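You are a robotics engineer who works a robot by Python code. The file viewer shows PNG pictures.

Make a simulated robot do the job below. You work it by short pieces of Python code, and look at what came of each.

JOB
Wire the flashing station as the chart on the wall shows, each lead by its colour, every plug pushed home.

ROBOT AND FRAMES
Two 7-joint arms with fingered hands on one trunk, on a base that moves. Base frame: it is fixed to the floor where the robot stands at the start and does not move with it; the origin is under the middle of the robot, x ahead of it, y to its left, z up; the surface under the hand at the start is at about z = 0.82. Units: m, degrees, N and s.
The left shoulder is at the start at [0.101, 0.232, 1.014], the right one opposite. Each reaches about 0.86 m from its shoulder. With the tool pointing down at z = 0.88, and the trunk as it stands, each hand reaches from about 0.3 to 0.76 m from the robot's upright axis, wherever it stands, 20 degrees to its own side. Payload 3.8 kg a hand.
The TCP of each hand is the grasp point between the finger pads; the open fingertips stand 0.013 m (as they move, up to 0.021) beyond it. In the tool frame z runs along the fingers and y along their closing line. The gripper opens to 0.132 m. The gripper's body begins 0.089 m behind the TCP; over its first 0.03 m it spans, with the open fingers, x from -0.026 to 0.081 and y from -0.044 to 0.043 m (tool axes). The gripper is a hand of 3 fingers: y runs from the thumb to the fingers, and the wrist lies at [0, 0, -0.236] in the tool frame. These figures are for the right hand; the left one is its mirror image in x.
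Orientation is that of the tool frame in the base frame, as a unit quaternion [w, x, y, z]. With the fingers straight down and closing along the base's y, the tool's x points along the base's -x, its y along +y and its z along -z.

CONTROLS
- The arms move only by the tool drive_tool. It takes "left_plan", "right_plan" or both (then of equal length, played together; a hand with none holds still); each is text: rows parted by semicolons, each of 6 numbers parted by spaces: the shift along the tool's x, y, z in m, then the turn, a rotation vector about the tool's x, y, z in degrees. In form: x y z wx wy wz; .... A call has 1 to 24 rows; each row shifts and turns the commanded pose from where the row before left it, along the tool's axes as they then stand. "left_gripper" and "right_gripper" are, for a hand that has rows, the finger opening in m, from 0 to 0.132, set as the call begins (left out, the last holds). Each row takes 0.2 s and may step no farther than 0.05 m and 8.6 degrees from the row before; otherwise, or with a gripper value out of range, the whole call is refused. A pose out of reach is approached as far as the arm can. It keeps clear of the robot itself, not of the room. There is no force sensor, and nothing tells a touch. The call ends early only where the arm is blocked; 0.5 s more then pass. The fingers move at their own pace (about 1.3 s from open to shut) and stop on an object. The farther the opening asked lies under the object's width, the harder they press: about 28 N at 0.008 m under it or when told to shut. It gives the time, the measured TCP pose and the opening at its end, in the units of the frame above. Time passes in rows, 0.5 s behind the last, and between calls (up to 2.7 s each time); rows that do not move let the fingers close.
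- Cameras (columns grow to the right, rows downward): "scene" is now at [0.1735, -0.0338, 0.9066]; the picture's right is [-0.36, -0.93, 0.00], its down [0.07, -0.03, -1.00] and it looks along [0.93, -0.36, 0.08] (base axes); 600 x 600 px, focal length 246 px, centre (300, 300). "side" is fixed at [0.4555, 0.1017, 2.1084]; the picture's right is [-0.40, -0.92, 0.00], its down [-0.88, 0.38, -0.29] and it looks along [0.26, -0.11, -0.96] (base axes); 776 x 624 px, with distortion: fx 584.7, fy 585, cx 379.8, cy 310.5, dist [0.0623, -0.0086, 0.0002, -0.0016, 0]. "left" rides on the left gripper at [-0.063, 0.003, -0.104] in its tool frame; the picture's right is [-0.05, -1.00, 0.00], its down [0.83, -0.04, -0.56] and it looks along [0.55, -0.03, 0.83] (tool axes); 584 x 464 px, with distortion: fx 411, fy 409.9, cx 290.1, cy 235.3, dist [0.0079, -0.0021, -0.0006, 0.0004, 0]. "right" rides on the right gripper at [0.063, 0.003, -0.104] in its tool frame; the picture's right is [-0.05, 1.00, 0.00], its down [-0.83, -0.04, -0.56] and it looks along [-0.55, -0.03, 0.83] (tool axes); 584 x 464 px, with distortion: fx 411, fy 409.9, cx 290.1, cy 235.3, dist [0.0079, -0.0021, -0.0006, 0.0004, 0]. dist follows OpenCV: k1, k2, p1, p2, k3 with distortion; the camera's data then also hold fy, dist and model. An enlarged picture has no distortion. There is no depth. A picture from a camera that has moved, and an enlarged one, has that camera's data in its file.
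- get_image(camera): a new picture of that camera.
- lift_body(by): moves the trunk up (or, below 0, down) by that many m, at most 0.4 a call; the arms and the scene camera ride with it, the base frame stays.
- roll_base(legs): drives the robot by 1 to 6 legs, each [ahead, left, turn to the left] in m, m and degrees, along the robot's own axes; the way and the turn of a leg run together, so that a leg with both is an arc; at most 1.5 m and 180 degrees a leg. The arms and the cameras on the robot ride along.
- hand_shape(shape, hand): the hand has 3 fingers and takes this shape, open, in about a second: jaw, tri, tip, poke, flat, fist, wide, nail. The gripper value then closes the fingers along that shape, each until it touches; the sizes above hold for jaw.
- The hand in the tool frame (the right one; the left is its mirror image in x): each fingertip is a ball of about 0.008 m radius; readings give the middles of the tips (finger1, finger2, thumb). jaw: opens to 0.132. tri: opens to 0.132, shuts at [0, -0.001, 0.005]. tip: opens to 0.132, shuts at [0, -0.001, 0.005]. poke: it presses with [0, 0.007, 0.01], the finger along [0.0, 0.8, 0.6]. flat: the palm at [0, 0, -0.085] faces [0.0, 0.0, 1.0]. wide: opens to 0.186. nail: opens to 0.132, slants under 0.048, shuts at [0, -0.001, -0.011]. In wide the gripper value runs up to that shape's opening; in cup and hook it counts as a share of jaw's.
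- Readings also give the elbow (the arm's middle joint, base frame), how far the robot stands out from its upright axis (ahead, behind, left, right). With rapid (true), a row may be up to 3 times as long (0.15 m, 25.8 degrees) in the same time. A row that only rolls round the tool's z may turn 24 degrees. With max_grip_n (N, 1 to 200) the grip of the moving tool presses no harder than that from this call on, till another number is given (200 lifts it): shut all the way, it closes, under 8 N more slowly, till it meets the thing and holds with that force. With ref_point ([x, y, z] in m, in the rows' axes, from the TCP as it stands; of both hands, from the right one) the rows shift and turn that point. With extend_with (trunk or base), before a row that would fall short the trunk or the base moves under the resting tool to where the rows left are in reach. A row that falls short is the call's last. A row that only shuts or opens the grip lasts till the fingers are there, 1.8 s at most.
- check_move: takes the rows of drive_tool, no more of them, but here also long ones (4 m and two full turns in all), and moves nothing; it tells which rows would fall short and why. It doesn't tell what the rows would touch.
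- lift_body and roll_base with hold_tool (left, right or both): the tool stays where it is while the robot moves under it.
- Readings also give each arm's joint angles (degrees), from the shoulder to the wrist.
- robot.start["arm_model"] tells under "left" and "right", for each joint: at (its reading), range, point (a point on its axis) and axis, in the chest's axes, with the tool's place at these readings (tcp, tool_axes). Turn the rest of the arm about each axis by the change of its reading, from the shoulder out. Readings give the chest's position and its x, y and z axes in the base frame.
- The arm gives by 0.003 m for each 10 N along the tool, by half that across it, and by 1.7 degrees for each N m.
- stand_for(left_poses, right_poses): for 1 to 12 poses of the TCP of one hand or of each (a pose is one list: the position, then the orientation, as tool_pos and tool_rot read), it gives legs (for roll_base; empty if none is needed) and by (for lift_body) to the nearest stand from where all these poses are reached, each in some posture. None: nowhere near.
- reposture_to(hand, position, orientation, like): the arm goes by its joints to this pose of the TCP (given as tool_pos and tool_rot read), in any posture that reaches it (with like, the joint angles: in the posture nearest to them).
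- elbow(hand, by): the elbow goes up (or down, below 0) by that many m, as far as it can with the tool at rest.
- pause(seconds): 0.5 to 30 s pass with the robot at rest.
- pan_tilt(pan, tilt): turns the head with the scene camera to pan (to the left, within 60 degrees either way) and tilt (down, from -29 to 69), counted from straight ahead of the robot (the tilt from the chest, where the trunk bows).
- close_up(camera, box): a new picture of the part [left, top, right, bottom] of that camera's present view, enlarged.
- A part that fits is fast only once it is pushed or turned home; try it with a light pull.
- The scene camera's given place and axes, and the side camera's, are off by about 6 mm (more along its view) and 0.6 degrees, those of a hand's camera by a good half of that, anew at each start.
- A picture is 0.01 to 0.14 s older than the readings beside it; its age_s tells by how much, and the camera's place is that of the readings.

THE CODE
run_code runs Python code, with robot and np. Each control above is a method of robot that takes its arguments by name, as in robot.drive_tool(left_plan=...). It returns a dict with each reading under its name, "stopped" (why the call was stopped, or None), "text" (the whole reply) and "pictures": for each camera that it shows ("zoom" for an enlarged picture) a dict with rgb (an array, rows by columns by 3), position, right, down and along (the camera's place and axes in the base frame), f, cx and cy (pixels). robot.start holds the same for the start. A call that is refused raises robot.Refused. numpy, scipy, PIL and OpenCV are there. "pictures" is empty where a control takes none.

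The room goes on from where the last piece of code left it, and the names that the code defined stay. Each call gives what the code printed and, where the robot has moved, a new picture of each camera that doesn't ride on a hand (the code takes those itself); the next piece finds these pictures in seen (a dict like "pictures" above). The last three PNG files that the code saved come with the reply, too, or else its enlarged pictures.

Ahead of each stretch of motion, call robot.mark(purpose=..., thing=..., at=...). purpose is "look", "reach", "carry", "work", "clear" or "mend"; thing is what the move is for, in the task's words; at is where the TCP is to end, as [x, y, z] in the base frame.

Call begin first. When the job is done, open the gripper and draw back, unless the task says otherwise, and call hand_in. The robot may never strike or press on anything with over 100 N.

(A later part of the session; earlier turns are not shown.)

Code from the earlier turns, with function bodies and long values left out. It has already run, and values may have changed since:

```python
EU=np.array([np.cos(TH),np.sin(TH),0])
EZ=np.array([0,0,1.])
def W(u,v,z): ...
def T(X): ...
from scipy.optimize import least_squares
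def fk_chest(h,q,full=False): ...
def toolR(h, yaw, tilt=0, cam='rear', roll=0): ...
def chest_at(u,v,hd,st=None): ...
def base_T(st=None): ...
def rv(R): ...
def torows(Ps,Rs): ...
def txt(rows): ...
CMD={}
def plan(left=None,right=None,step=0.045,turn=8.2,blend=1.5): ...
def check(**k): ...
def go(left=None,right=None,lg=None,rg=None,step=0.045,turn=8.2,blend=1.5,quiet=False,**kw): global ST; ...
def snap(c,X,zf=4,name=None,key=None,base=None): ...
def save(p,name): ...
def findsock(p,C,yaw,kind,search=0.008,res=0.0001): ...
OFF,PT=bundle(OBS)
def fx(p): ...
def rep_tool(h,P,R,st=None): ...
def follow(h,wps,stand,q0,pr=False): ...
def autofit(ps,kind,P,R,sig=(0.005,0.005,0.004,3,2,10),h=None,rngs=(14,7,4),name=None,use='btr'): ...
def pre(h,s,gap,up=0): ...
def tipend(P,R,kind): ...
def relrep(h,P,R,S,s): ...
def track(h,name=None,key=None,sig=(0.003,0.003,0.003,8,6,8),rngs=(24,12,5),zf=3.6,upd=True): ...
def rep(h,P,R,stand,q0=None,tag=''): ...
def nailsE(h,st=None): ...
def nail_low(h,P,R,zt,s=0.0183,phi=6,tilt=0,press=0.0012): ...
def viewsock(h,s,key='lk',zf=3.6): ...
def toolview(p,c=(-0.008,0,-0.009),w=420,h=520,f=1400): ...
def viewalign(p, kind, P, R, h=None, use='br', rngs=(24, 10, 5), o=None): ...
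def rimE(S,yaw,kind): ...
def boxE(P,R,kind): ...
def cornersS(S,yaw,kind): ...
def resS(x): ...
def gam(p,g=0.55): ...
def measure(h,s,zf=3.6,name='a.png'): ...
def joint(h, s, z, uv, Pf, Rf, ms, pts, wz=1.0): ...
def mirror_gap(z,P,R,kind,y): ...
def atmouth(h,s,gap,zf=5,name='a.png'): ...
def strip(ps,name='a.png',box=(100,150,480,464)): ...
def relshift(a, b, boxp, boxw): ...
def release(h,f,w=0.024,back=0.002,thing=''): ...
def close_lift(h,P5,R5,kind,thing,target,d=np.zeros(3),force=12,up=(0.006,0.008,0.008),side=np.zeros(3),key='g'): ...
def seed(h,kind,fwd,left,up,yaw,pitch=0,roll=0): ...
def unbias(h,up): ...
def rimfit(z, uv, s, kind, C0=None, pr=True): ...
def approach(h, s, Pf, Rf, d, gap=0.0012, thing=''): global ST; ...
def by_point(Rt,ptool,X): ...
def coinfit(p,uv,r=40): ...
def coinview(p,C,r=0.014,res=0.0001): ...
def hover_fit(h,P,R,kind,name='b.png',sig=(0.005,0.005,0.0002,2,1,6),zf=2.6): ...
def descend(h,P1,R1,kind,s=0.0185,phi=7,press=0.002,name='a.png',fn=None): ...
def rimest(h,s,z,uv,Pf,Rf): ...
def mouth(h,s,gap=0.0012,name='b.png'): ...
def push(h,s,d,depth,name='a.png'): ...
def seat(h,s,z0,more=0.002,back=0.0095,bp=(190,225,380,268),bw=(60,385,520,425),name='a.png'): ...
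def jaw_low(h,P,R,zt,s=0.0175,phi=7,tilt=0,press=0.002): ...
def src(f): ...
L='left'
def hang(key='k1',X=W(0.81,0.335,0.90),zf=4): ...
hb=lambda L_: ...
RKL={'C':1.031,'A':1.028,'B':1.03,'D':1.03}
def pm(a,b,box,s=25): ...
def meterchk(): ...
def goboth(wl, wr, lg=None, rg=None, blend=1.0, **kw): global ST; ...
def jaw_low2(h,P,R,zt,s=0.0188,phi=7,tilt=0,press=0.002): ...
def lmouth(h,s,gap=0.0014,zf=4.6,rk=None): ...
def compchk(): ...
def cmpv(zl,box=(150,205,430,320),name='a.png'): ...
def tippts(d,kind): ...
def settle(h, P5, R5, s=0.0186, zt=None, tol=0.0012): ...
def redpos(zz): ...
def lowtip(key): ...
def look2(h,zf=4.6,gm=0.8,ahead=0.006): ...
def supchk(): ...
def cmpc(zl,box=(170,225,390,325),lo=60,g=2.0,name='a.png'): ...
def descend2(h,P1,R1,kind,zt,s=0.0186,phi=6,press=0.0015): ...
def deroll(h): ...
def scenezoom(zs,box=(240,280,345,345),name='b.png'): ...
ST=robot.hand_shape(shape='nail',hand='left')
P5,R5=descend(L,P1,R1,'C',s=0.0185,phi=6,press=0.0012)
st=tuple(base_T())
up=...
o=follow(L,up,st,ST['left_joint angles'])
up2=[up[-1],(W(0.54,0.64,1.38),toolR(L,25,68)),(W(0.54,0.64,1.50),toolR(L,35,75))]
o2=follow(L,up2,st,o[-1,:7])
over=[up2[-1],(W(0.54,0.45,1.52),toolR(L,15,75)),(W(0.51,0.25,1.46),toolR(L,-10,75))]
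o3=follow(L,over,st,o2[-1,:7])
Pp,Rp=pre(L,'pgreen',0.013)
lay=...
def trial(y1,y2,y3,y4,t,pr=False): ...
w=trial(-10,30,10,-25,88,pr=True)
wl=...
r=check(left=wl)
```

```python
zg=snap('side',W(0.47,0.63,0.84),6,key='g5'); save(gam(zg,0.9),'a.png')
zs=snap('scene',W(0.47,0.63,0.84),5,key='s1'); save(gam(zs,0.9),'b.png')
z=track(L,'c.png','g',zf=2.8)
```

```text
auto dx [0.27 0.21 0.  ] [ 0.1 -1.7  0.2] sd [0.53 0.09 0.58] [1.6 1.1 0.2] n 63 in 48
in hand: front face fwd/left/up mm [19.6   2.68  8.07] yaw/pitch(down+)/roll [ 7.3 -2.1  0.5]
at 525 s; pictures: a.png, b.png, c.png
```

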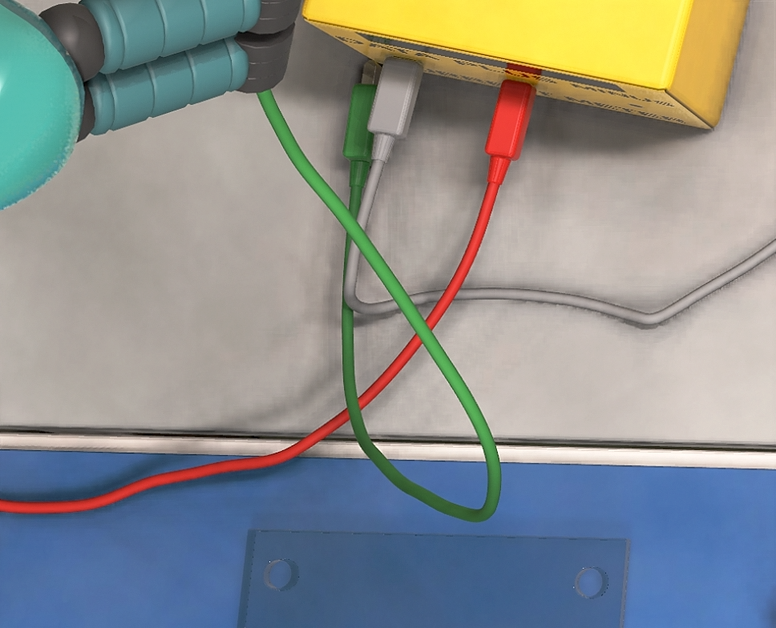

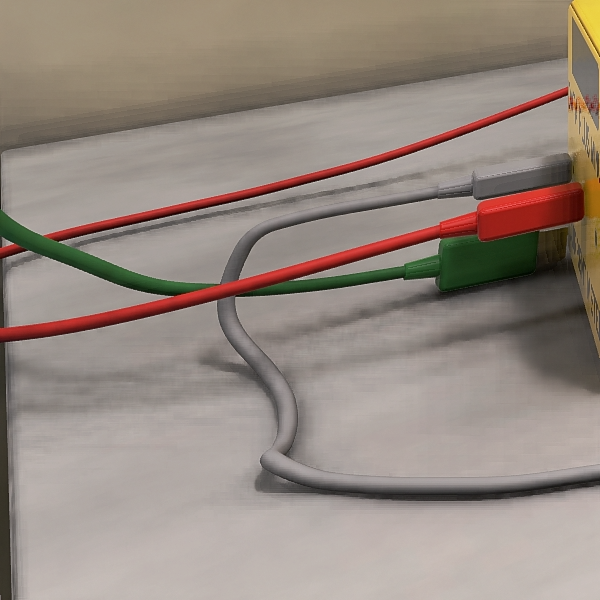

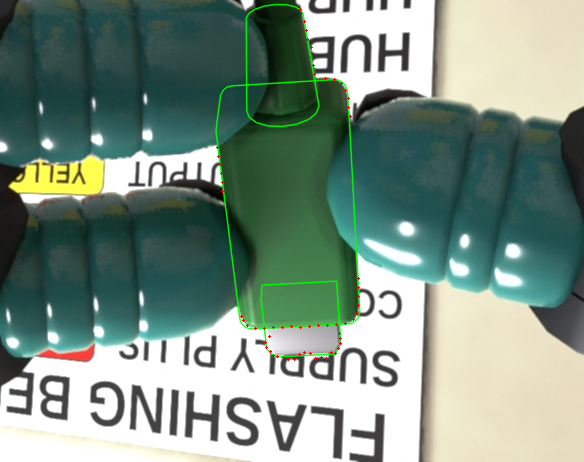

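```python
wl=[(W(0.525,0.68,1.32),toolR(L,10,72),0.03),(W(0.52,0.705,1.42),toolR(L,22,84),0.02),(W(0.52,0.69,1.50),toolR(L,25,88),0.02)]
o=follow(L,[CMD[L]]+wl,st,ST['left_joint angles'])
r=check(left=wl)
if 'every row' in r['text']:
    go(left=wl,blend=1.0)
    zs=snap('scene',W(0.55,0.66,1.0),2.0,key='s1'); save(gam(zs,0.9),'a.png')
    zg=snap('side',W(0.52,0.70,0.90),3.2,key='g5'); save(gam(zg,1.0),'b.png')
```

```text
[0.25 0.03 2.4 ] N 17 worst 0.0 0.0 at 6 qmin [ 133.  116.  -74.   83. -112.   85.   53.] qmax [157. 140. -41.  95. -46.  93.  94.]
N 17 every row is in reach
left fingertips at the last pose, as now bent (base frame): [[0.75, 0.399, 1.489], [0.75, 0.398, 1.513], [0.749, 0.422, 1.501]]
rows 16 clock 528.9
left [0.5202 0.6919 1.4998] err [ 0.2  1.9 -0.2] mm 0.4 deg w 0.0063 q [122.2, 123.8, -21.3, 80.8, -100.7, 83.9, 95.2] elb [0.262 0.571 1.216] tips [[-0.0123, 0.0099, -0.0107], [0.0122, 0.0106, -0.0108], [-0.0002, -0.013, -0.0125]]
at 529 s; pictures: scene, side, a.png, b.png
```

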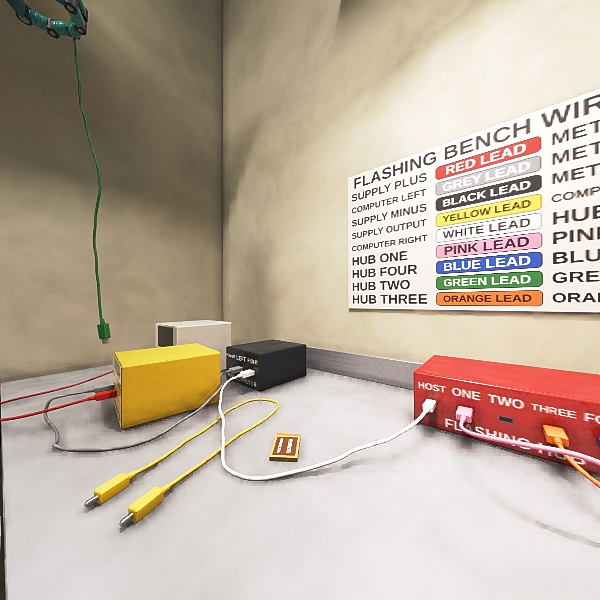

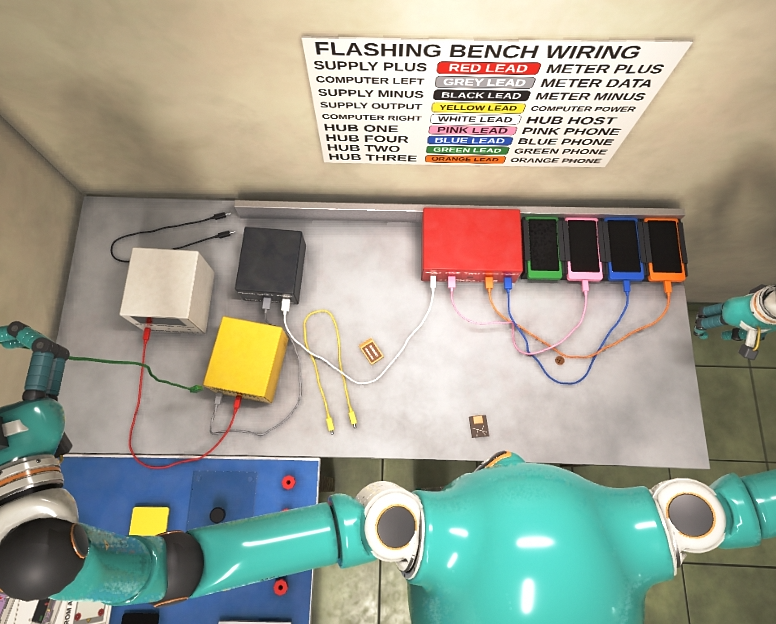

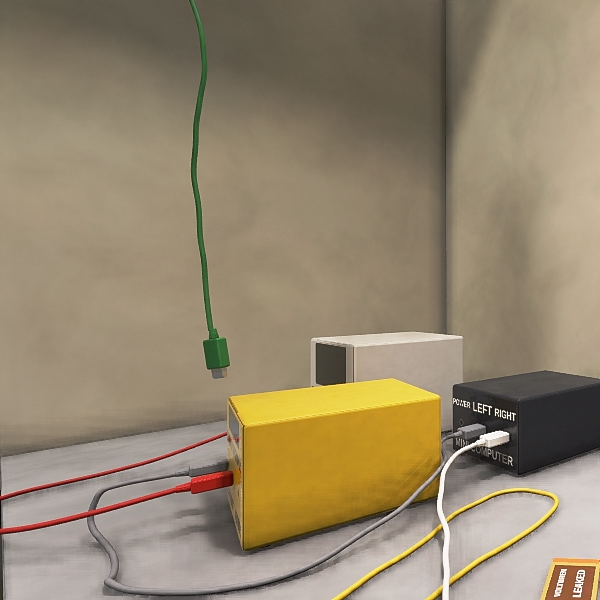

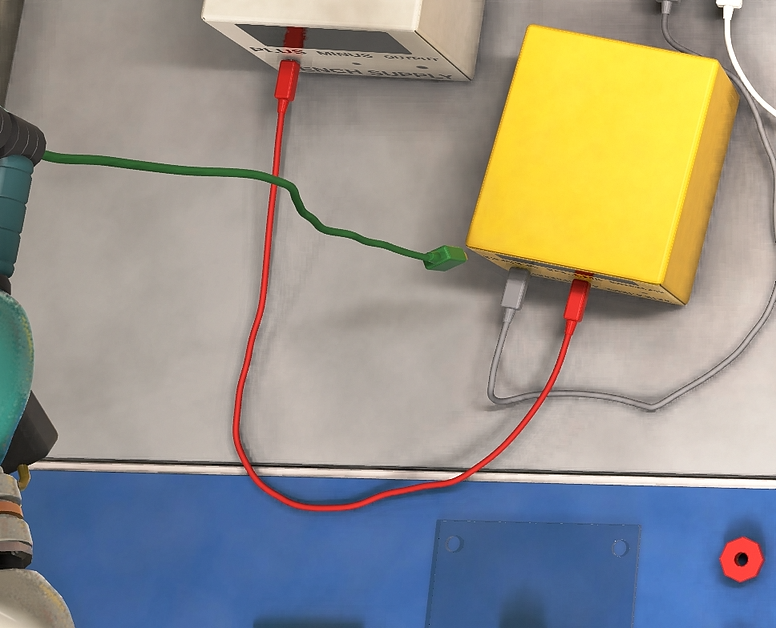

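```python
wl=[(W(0.52,0.48,1.51),toolR(L,0,88),0.032),(W(0.51,0.26,1.45),toolR(L,-25,88),0.032)]
o=follow(L,[CMD[L]]+wl+w[3],st,ST['left_joint angles'])
r=check(left=wl+w[3])
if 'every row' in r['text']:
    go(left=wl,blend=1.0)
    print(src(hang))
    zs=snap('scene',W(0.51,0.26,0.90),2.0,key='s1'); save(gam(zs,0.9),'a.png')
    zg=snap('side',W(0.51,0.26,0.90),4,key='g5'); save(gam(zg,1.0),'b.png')
```

```text
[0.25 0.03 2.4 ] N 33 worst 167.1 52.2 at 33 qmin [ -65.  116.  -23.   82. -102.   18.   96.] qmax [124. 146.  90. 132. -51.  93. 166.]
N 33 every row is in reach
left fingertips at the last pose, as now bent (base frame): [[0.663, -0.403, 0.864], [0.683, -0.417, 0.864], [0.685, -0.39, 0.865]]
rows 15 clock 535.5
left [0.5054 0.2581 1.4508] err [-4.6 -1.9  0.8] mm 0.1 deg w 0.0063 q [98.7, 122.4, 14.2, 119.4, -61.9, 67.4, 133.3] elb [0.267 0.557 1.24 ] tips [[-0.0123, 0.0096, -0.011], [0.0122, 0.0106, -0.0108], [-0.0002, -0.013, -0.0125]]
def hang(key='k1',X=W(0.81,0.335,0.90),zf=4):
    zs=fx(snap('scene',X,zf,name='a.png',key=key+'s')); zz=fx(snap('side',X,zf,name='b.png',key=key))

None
at 536 s; pictures: scene, side, a.png, b.png
```

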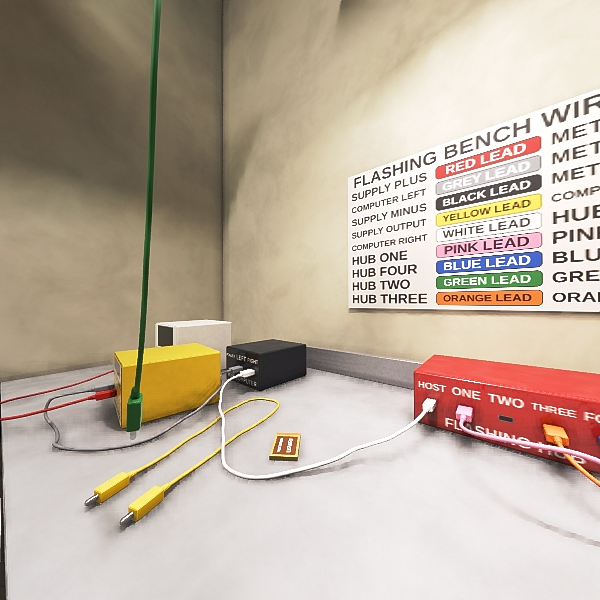

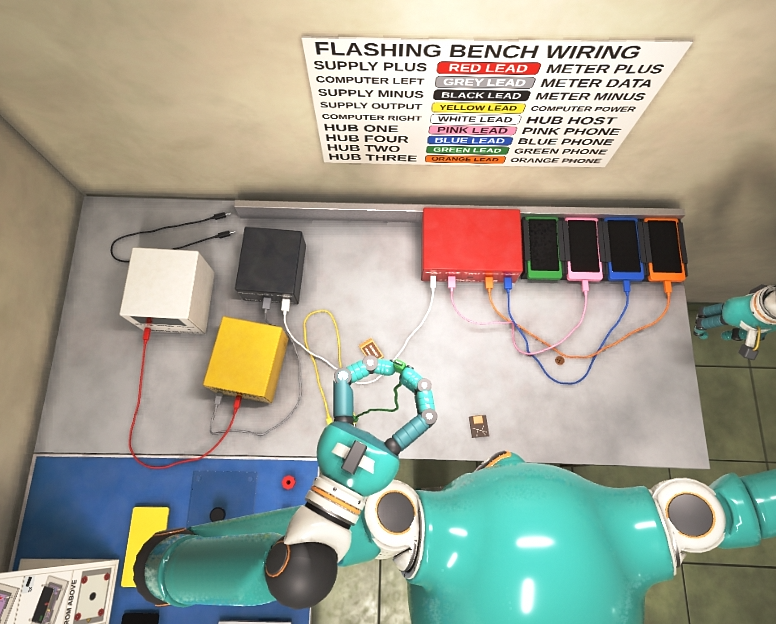

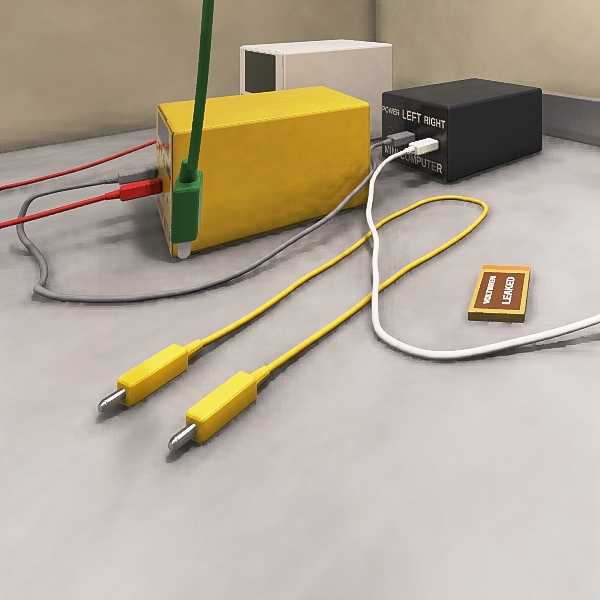

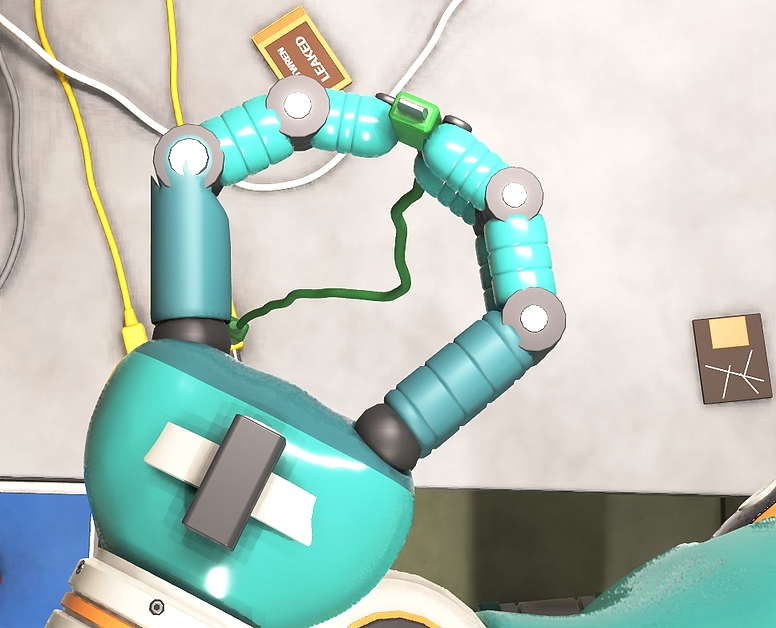

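```python
Pp,Rp=pre(L,'pgreen',0.013)
lay=[(W(0.51,0.25,1.385),toolR(L,-25,85),0.02),(W(0.555,0.17,1.32),toolR(L,-35,70),0.03),(W(0.62,0.08,1.22),toolR(L,-35,52),0.035),(W(0.705,-0.02,1.06),toolR(L,-25,24),0.035),(Pp-0.015*EU+0.075*EZ,Rp,0.035),(Pp,Rp,0.016)]
r=check(left=lay)
ST=robot.pause(seconds=3.0)
def tailpos():
    out=[]
    for c in ('scene','side'):
        z=snap(c,W(0.51,0.26,0.90),3 if c=='scene' else 4,key='t'+c); out.append(z)
    return out
a,b=tailpos(); save(np.hstack([a['rgb'],b['rgb'][:600]]),'a.png')
```

```text
N 29 left hand would fall short: row 13, 14, 15, 16, 17, 18, 19, 20, 21, 22, 23, 24 (row 13: joint 2 at its end (1 is at the shoulder); short by 0.064 m and 10.0 degrees; another posture of the arm reaches the last pose; with extend_with the robot looks for a place from which the rows are in reach)
left fingertips at the last pose, as now bent (base frame): [[0.664, -0.403, 0.865], [0.683, -0.417, 0.865], [0.686, -0.391, 0.866]]
at 542 s; pictures: scene, side, a.png
```

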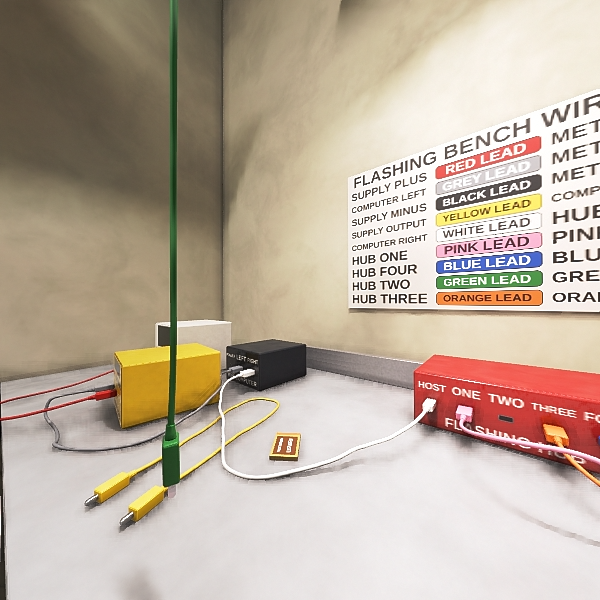

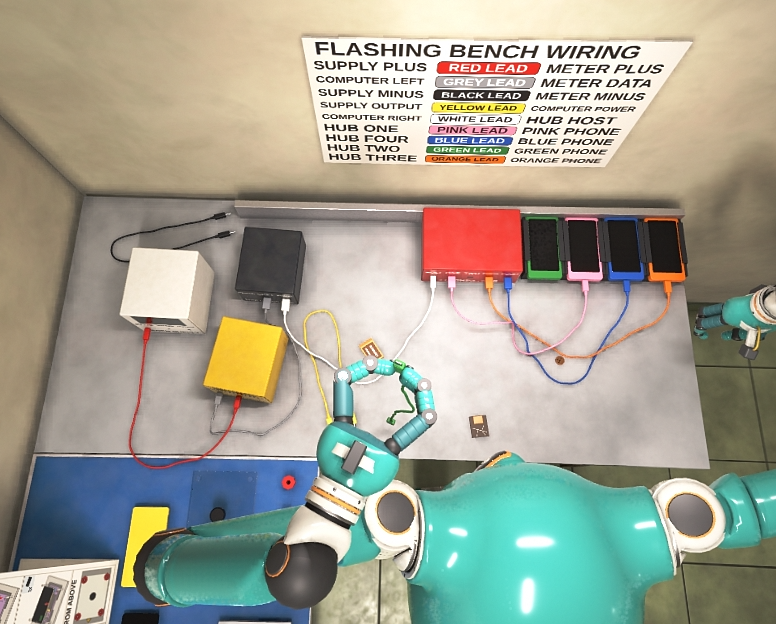

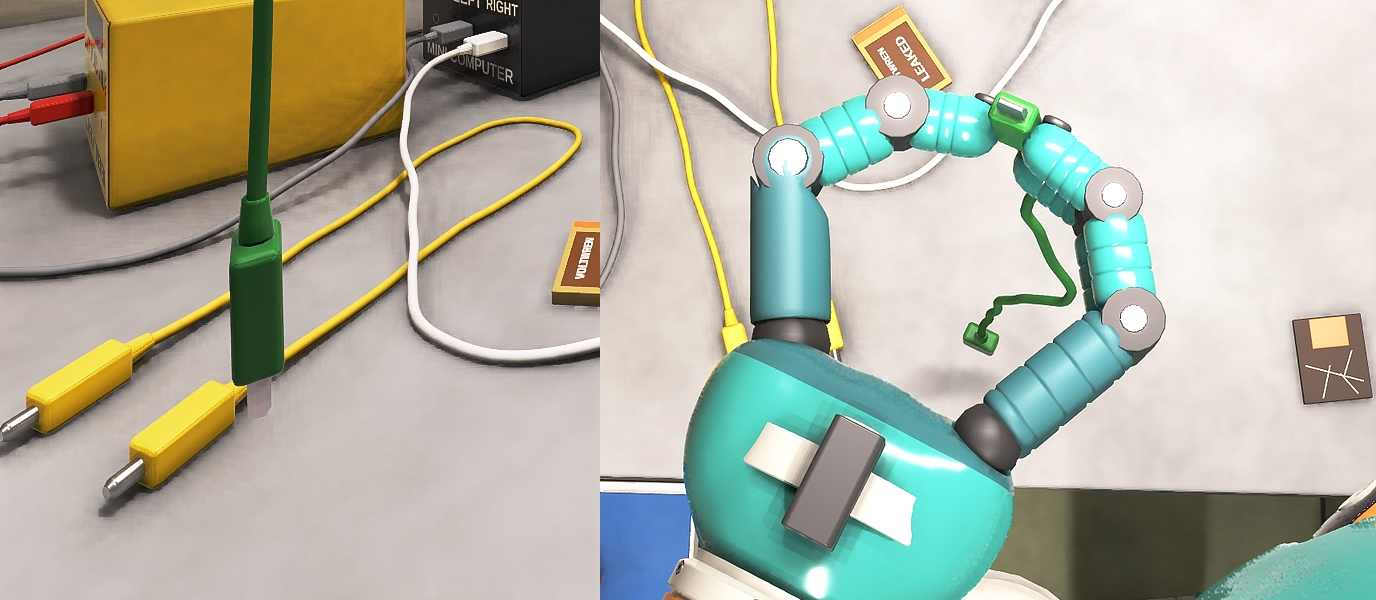

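```python
def laypath(y1,y2,y3,t1,t2,t3,k=0):
    return [(W(0.51,0.245,1.39),toolR(L,-30,86),0.02),(W(0.57,0.15-k,1.335),toolR(L,y1,t1),0.03),(W(0.65,0.04-k,1.22),toolR(L,y2,t2),0.035),(W(0.725,-0.04-k/2,1.05),toolR(L,y3,t3),0.035),(Pp-0.015*EU+0.075*EZ,Rp,0.035),(Pp,Rp,0.016)]
for a in [(-35,-35,-25,70,52,24),(-30,-25,-18,60,35,10),(-15,-10,-8,60,35,10),(-45,-45,-30,60,35,10),(-30,-25,-18,50,20,0),(-30,-25,-18,60,35,10,0.03)]:
    print(a,end=' '); r=check(left=laypath(*a))
```

```text
(-35, -35, -25, 70, 52, 24) N 29 every row is in reach
left fingertips at the last pose, as now bent (base frame): [[0.663, -0.403, 0.865], [0.682, -0.418, 0.864], [0.685, -0.391, 0.865]]
(-30, -25, -18, 60, 35, 10) N 29 left hand would fall short: row 10, 11, 12, 13, 14, 15, 16, 17, 18, 19, 20, 21, 22, 23, 24 (row 10: joint 2 at its end (1 is at the shoulder); short by 0.014 m and 2.0 degrees; another posture of the arm reaches the last pose; with extend_with the robot looks for a place from which the rows are in reach)
left fingertips at the last pose, as now bent (base frame): [[0.663, -0.403, 0.865], [0.683, -0.417, 0.864], [0.685, -0.391, 0.865]]
(-15, -10, -8, 60, 35, 10) N 29 left hand would fall short: row 9, 10, 11, 12, 13, 14, 15, 16, 17, 18, 19, 20, 21, 22, 23, 24 (row 9: joint 2 at its end (1 is at the shoulder); short by 0.024 m and 3.0 degrees; another posture of the arm reaches the last pose; with extend_with the robot looks for a place from which the rows are in reach)
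left fingertips at the last pose, as now bent (base frame): [[0.663, -0.403, 0.865], [0.683, -0.417, 0.864], [0.685, -0.391, 0.865]]
(-45, -45, -30, 60, 35, 10) N 29 every row is in reach
left fingertips at the last pose, as now bent (base frame): [[0.663, -0.403, 0.865], [0.682, -0.417, 0.864], [0.685, -0.391, 0.865]]
(-30, -25, -18, 50, 20, 0) N 29 left hand would fall short: row 9, 10, 11, 12, 13, 14, 15, 16, 17, 18, 19, 20, 21, 22, 23, 24 (row 9: joint 2 at its end (1 is at the shoulder); short by 0.013 m and 2.0 degrees; another posture of the arm reaches the last pose; with extend_with the robot looks for a place from which the rows are in reach)
left fingertips at the last pose, as now bent (base frame): [[0.664, -0.403, 0.865], [0.683, -0.417, 0.864], [0.686, -0.39, 0.865]]
(-30, -25, -18, 60, 35, 10, 0.03) N 29 left hand would fall short: row 10, 11, 12, 13, 14, 15, 16, 17, 18, 19, 20, 21, 22, 23, 24 (row 10: joint 2 at its end (1 is at the shoulder); short by 0.024 m and 3.0 degrees; another posture of the arm reaches the last pose; with extend_with the robot looks for a place from which the rows are in reach)
left fingertips at the last pose, as now bent (base frame): [[0.663, -0.403, 0.865], [0.682, -0.417, 0.864], [0.685, -0.391, 0.865]]
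at 542 s; pictures: scene, side
```

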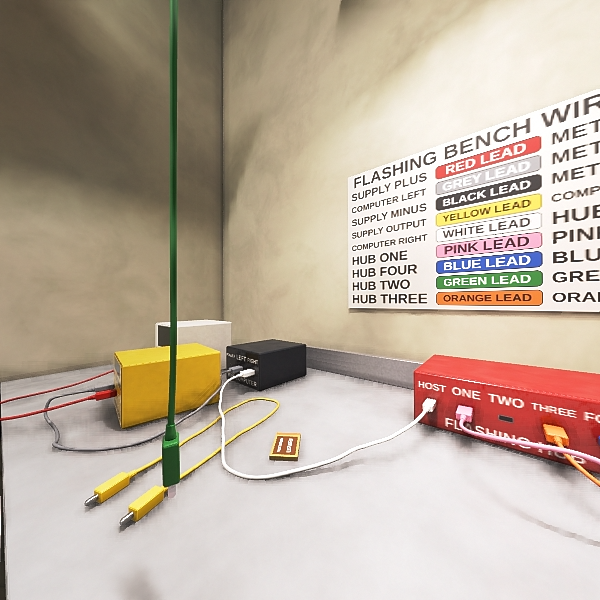

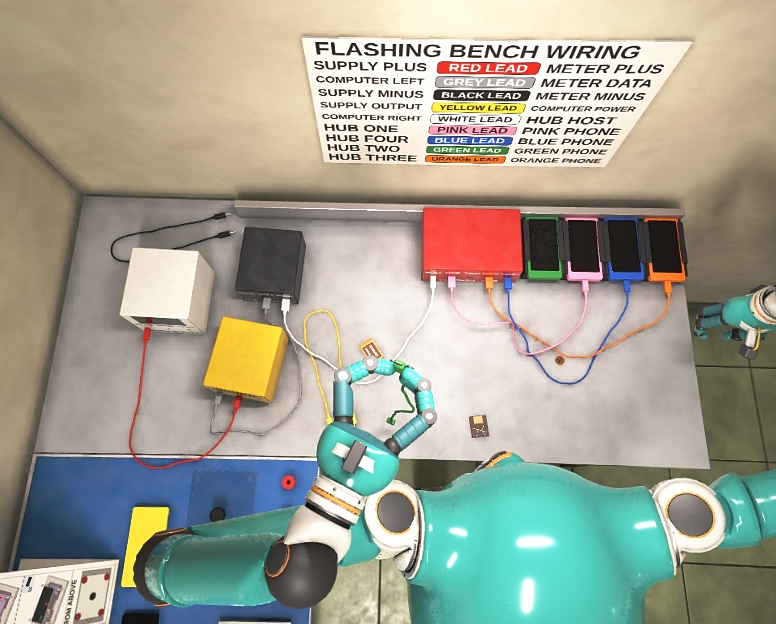

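```python
P,R=CMD[L]; cp,cR=chest_at(*st); Pc_=cR.T@(P-cp); Rc_=cR.T@R; q=np.array(ST['left_joint angles'],float)
for q3 in (14,5,-5,-15,-25,-35):
    def res(x):
        p,r,pts,_=fk_chest(L,x,True); return np.r_[(p-Pc_)*1000,np.degrees(rv(r@Rc_.T))*2,x[2]-q3]
    f=least_squares(res,q); q=f.x; p,r,pts,_=fk_chest(L,q,True); print(q.round(),T(cp+cR@pts[3]).round(3),round(f.cost,2))
```

```text
[ 99. 120.  14. 120. -64.  69. 133.] [0.275 0.562 1.239] 0.0
[104. 127.   5. 120. -58.  62. 130.] [0.241 0.555 1.238] 0.0
[104. 142.  -5. 120. -43.  50. 117.] [0.17  0.522 1.241] 0.0
[ 98. 163. -15. 120. -11.  39.  89.] [0.093 0.444 1.255] 0.0
[ 90. 181. -25. 119.  25.  42.  56.] [0.059 0.347 1.276] 0.0
[ 81. 196. -35. 118.  48.  53.  36.] [0.064 0.261 1.298] 0.0
at 542 s; pictures: none, as the robot has not moved
```

```python
q=np.array(ST['left_joint angles'],float)
for q2 in (120,115,110,105,100,95,90,85,80):
    def res(x):
        p,r,pts,_=fk_chest(L,x,True); return np.r_[(p-Pc_)*1000,np.degrees(rv(r@Rc_.T))*2,x[1]-q2]
    f=least_squares(res,q); q=f.x; p,r,pts,_=fk_chest(L,q,True); print(q.round(),T(cp+cR@pts[3]).round(3),round(f.cost,2))
print(T(cp+cR@pts[0]),T(cp+cR@pts[1]),T(cp+cR@pts[5]))
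o=follow(L,[CMD[L]]+laypath(-45,-45,-30,65,42,15),st,ST['left_joint angles'],pr=True)
```

```text
[ 98. 120.  15. 120. -64.  69. 134.] [0.278 0.562 1.239] 0.0
[ 76. 115.  40. 118. -68.  75. 136.] [0.307 0.564 1.24 ] 0.0
[ 27. 113.  90. 117. -73.  78. 137.] [0.325 0.564 1.238] 5.21
[ 27. 112.  90. 118. -73.  77. 137.] [0.325 0.566 1.234] 30.76
[ 27. 111.  90. 118. -74.  76. 137.] [0.325 0.568 1.23 ] 77.6
[ 29. 111.  88. 119. -74.  75. 137.] [0.326 0.57  1.227] 145.72
[133.  90.  -2. 122. -80.  98. 143.] [0.426 0.54  1.258] 0.0
[133.  85.   1. 122. -83. 104. 144.] [0.449 0.528 1.263] 0.0
[134.  80.   4. 122. -85. 109. 145.] [0.47  0.513 1.269] 0.0
[0.2984 0.2071 1.0941] [0.3224 0.267  1.1183] [0.2959 0.3598 1.4581]
[0.25 0.03 2.4 ] N 29 worst 166.3 53.3 at 29 qmin [ -65.   99.   12.  111. -101.   18.  107.] qmax [104. 146.  90. 130. -35.  83. 165.]
[[100. 121.  13. 120. -63.  68. 133.   0.   0.]
 [102. 103.  21. 128. -71.  82. 142.   0.   0.]
 [ 90. 115.  15. 128. -57.  63. 130.   0.   0.]
 [ 53. 133.  31. 121. -35.  47. 107.   0.   0.]
 [ 16. 143.  60. 115. -44.  50. 115.   0.   0.]
 [-23. 146.  90. 116. -67.  52. 131.  14.  12.]
 [-39. 146.  90. 120. -80.  38. 138.  46.  30.]
 [-55. 146.  90. 120. -89.  28. 150.  91.  45.]
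 [-65. 146.  88. 119. -95.  22. 163. 138.  53.]
 [-65. 146.  83. 119. -99.  19. 164. 158.  52.]]
at 542 s; pictures: none, as the robot has not moved
```

```python
for a in [(-45,-45,-30,75,55,25),(-50,-50,-35,75,55,25),(-50,-50,-35,80,62,32),(-40,-40,-30,80,62,32),(-55,-55,-35,70,50,25)]:
    print(a,end=' '); r=robot.check_move(left_plan=(lambda S,N:txt(torows(S[L][0][np.unique(np.linspace(0,N,25).round().astype(int))],S[L][1][np.unique(np.linspace(0,N,25).round().astype(int))])))(*plan(left=laypath(*a)))); print(r['text'][:90])
    o=follow(L,[CMD[L]]+laypath(*a),st,ST['left_joint angles'])
```

```text
(-45, -45, -30, 75, 55, 25) every row is in reach
left fingertips at the last pose, as now bent (base frame): [[0.664,
[0.25 0.03 2.4 ] N 29 worst 0.0 0.0 at 7 qmin [ 99.   9. -72.  50. -97.  68. 133.] qmax [124. 121.  24. 134. -63.  96. 154.]
(-50, -50, -35, 75, 55, 25) every row is in reach
left fingertips at the last pose, as now bent (base frame): [[0.663,
[0.25 0.03 2.4 ] N 30 worst 0.0 0.0 at 2 qmin [ 99.   9. -71.  50. -96.  68. 133.] qmax [121. 121.  24. 133. -63.  96. 151.]
(-50, -50, -35, 80, 62, 32) every row is in reach
left fingertips at the last pose, as now bent (base frame): [[0.664,
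[0.25 0.03 2.4 ] N 30 worst 0.0 0.0 at 2 qmin [  96.    8.  -68.   50. -104.   67.  133.] qmax [117. 121.  24. 137. -63.  98. 153.]
(-40, -40, -30, 80, 62, 32) every row is in reach
left fingertips at the last pose, as now bent (base frame): [[0.664,
[0.25 0.03 2.4 ] N 30 worst 166.3 53.4 at 30 qmin [ -65.   99.   12.  119. -101.   18.  133.] qmax [104. 146.  90. 136. -63.  84. 165.]
(-55, -55, -35, 70, 50, 25) every row is in reach
left fingertips at the last pose, as now bent (base frame): [[0.663,
[0.25 0.03 2.4 ] N 30 worst 0.0 0.0 at 2 qmin [100.   9. -71.  50. -96.  68. 128.] qmax [121. 121.  24. 130. -63.  96. 151.]
at 542 s; pictures: scene, side
```

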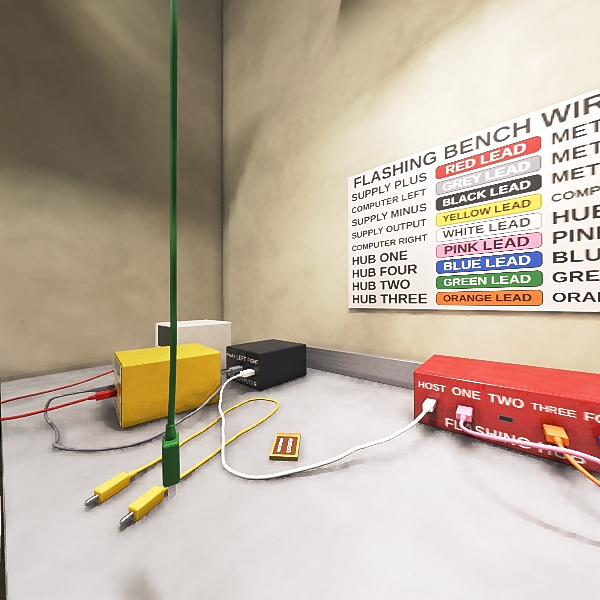

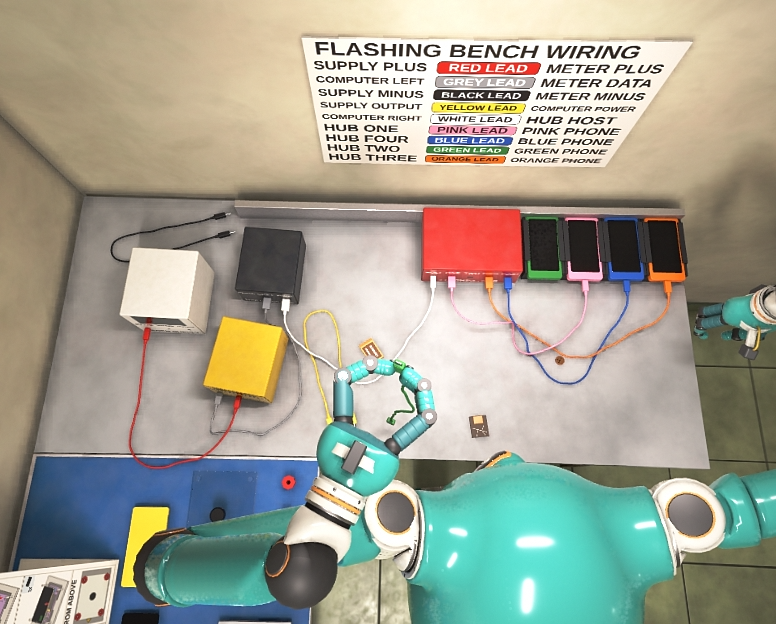

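```python
lay=laypath(-52,-52,-35,75,55,25)
r=check(left=lay[:4])
if 'every row' in r['text']:
    go(left=lay[:4],blend=1.0)
    zg=snap('side',W(0.62,0.10,0.83),2.2,key='g5'); save(gam(zg,1.0),'a.png')
```

```text
N 20 every row is in reach
left fingertips at the last pose, as now bent (base frame): [[0.622, -0.33, 1.055], [0.631, -0.35, 1.065], [0.646, -0.328, 1.061]]
rows 20 clock 546.2
left [ 0.7207 -0.0431  1.0491] err [-4.3 -3.1 -0.9] mm 0.4 deg w 0.0062 q [120.1, 34.4, -58.1, 102.8, -97.1, 92.3, 146.9] elb [0.642 0.301 1.179] tips [[-0.0123, 0.0096, -0.011], [0.0122, 0.0106, -0.0108], [-0.0002, -0.013, -0.0125]]
at 546 s; pictures: scene, side, a.png
```

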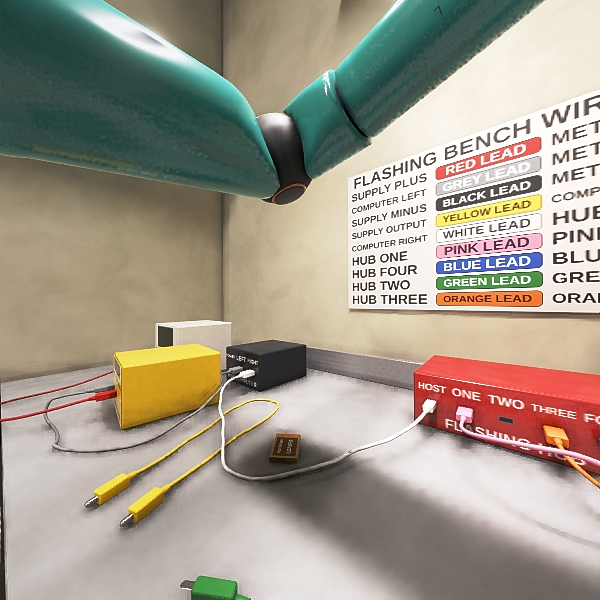

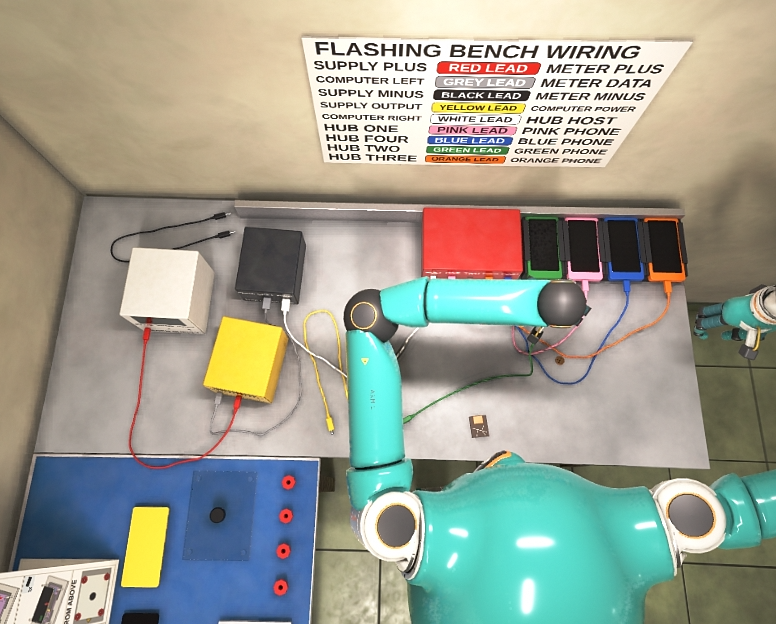

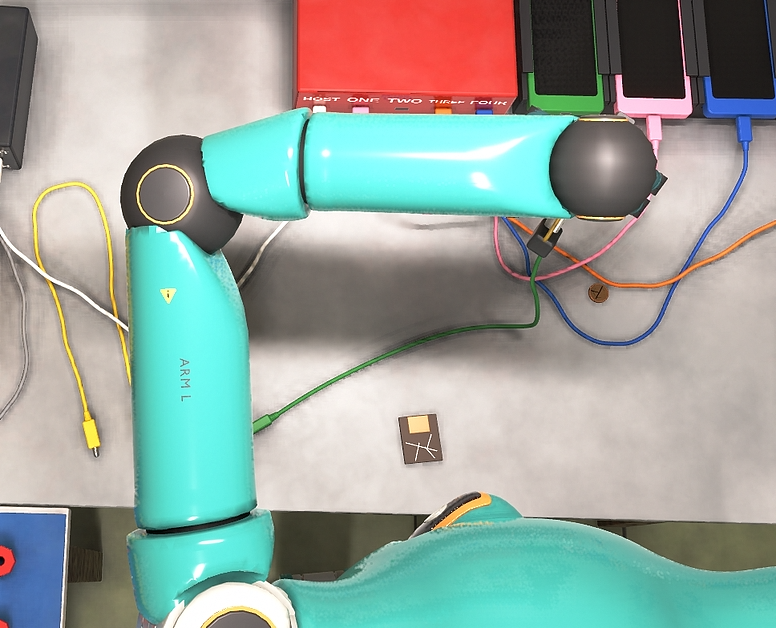

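```python
r=check(left=lay[4:])
if 'every row' in r['text']:
    go(left=lay[4:],blend=1.0)
    z,zs,Pf,Rf,uv,X,im=measure(L,'pgreen'); save(im,'b.png')
    Sr=rimfit(z,uv,'pgreen','C',C0=tipend(Pf,Rf,'C')+0.005*Rf[:,0],pr=False); c=np.array(z['position']); S=c+(Sr-c)*RKL['C']; print(T(S).round(4)); d2=relrep(L,Pf,Rf,S,'pgreen')
```

```text
N 11 every row is in reach
left fingertips at the last pose, as now bent (base frame): [[0.664, -0.403, 0.865], [0.683, -0.418, 0.865], [0.686, -0.391, 0.866]]
rows 11 clock 548.9
left [ 0.7829 -0.0821  0.853 ] err [-6.1 -2.8 -0.7] mm 0.3 deg w 0.0062 q [112.4, 8.3, -70.5, 50.6, -93.8, 91.2, 145.4] elb [0.632 0.172 1.092] tips [[-0.0123, 0.0096, -0.011], [0.0122, 0.0106, -0.0108], [-0.0002, -0.013, -0.0125]]
auto dx [ 0.71 -0.33 -0.01] [-0.  -0.  -1.2] sd [0.2  0.15 0.2 ] [1.3 1.  0.5] n 33 in 26
in hand: front face fwd/left/up mm [20.35  2.44  8.08] yaw/pitch(down+)/roll [ 6.1 -2.2  0.5]
socket px [313.9 389.4] [ 0.8291 -0.0816  0.853 ] score 0.79
socket from tip: ahead/left/up mm [18.38  0.78 -7.26] plug yaw/pitch/roll [-1.4  0.2 -0. ]
[ 0.8235 -0.0819  0.8584]
socket from tip: ahead/left/up mm [12.73  0.53 -1.84] plug yaw/pitch/roll [-1.4  0.2 -0. ]
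at 549 s; pictures: scene, side, a.png, b.png
```

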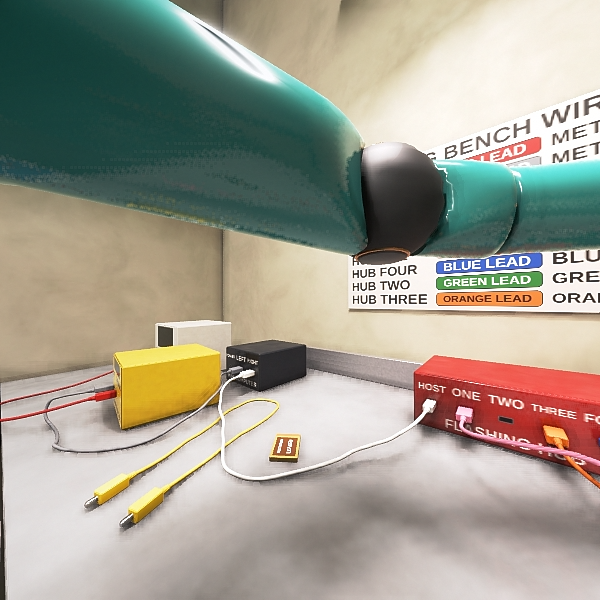

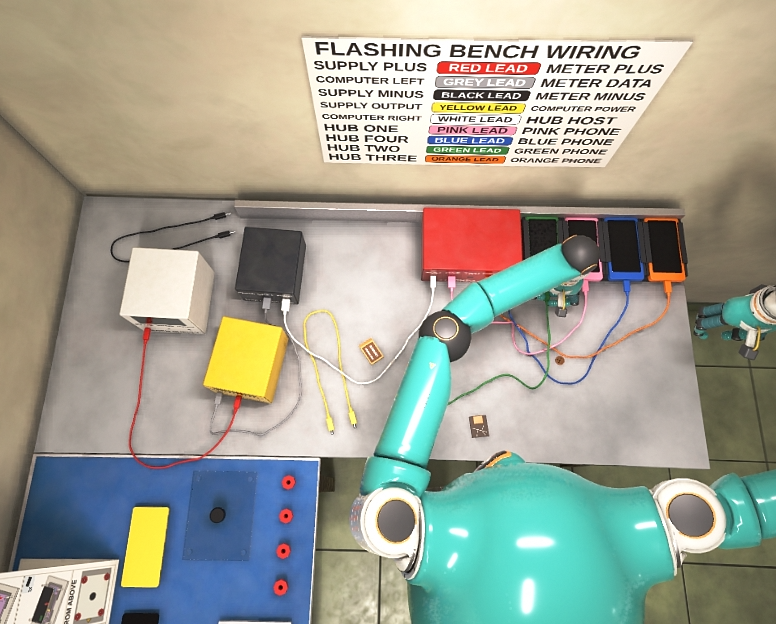

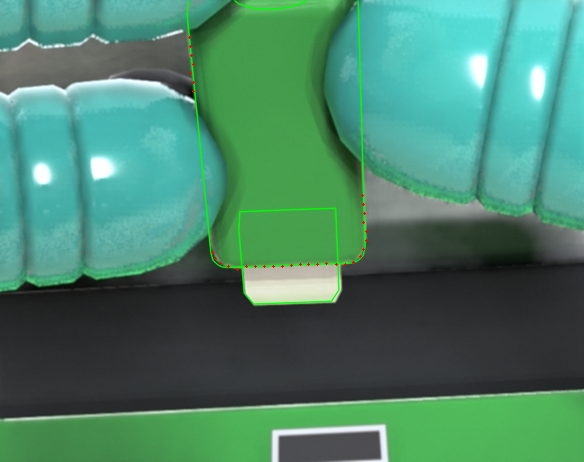

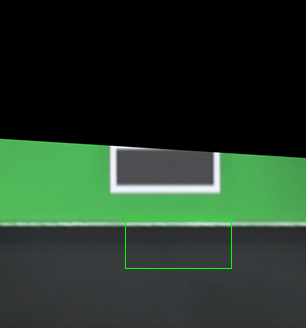

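```python
z=fx(snap(L,Pf+0.008*Rf[:,0],3.6,key='lk'))
Pf,Rf=autofit(z,'C',Pf,Rf,h=L,sig=(0.002,0.002,0.0002,2,1.0,3),rngs=(10,5),use='bt',name='a.png'); rep_tool(L,Pf,Rf)
uv,X,sc,im=findsock(z,PT['pgreen'],0,'C'); print(uv,T(X).round(4),sc); d1=relrep(L,Pf,Rf,X,'pgreen'); save(im,'b.png')
Sr=rimfit(z,uv,'pgreen','C',C0=X,pr=False); c=np.array(z['position']); S=c+(Sr-c)*RKL['C']; print(T(S).round(4)); d2=relrep(L,Pf,Rf,S,'pgreen')
```

```text
auto dx [0.07 0.08 0.01] [ 0.4 -0.7  0.9] sd [0.18 0.07 0.2 ] [1.1 0.5 0.4] n 56 in 52
in hand: front face fwd/left/up mm [20.42  2.53  8.1 ] yaw/pitch(down+)/roll [ 6.9 -2.9  0.9]
[322.2441 368.6445] [ 0.8291 -0.0802  0.8606] 1.792881727218628
socket from tip: ahead/left/up mm [18.3   1.99  0.34] plug yaw/pitch/roll [-0.6 -0.5  0.4]
[ 0.828  -0.0802  0.8616]
socket from tip: ahead/left/up mm [17.21  1.99  1.33] plug yaw/pitch/roll [-0.6 -0.5  0.4]
at 549 s; pictures: a.png, b.png
```

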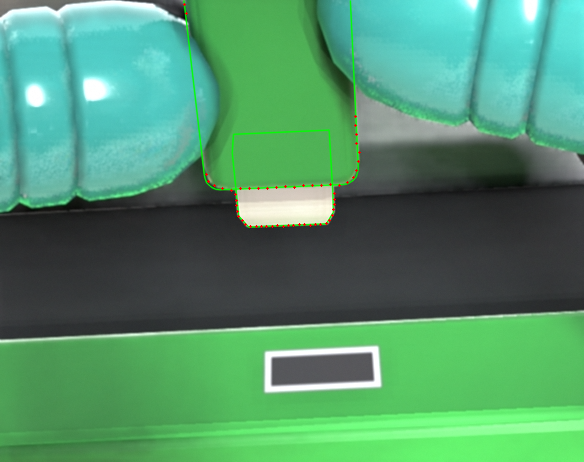

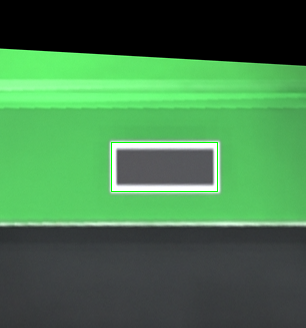

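```python
d=np.array([0.0177,0.002,0.0008])
S=approach(L,'pgreen',Pf,Rf,d,gap=0.0022,thing='green lead into the green phone')
za,P,R,uv,d1,d2=lmouth(L,'pgreen',gap=0.0022)
```

```text
left [ 0.8011 -0.0796  0.8543] err [-3.4 -2.  -0.4] mm 0.3 deg w 0.006 q [113.5, 5.9, -70.2, 42.6, -93.3, 91.0, 140.5] elb [0.628 0.159 1.092] tips [[-0.0122, 0.0093, -0.0121], [0.0122, 0.0106, -0.0108], [-0.0002, -0.013, -0.0125]]
shift [-2.  -4.9] n 72 in 51
score 1.36
socket from tip: ahead/left/up mm [ 2.2   1.   -1.85] plug yaw/pitch/roll [-0.1 -0.2  0.1]
socket from tip: ahead/left/up mm [ 0.57  0.93 -0.15] plug yaw/pitch/roll [-0.1 -0.2  0.1]
at 550 s; pictures: scene, side, a.png
```

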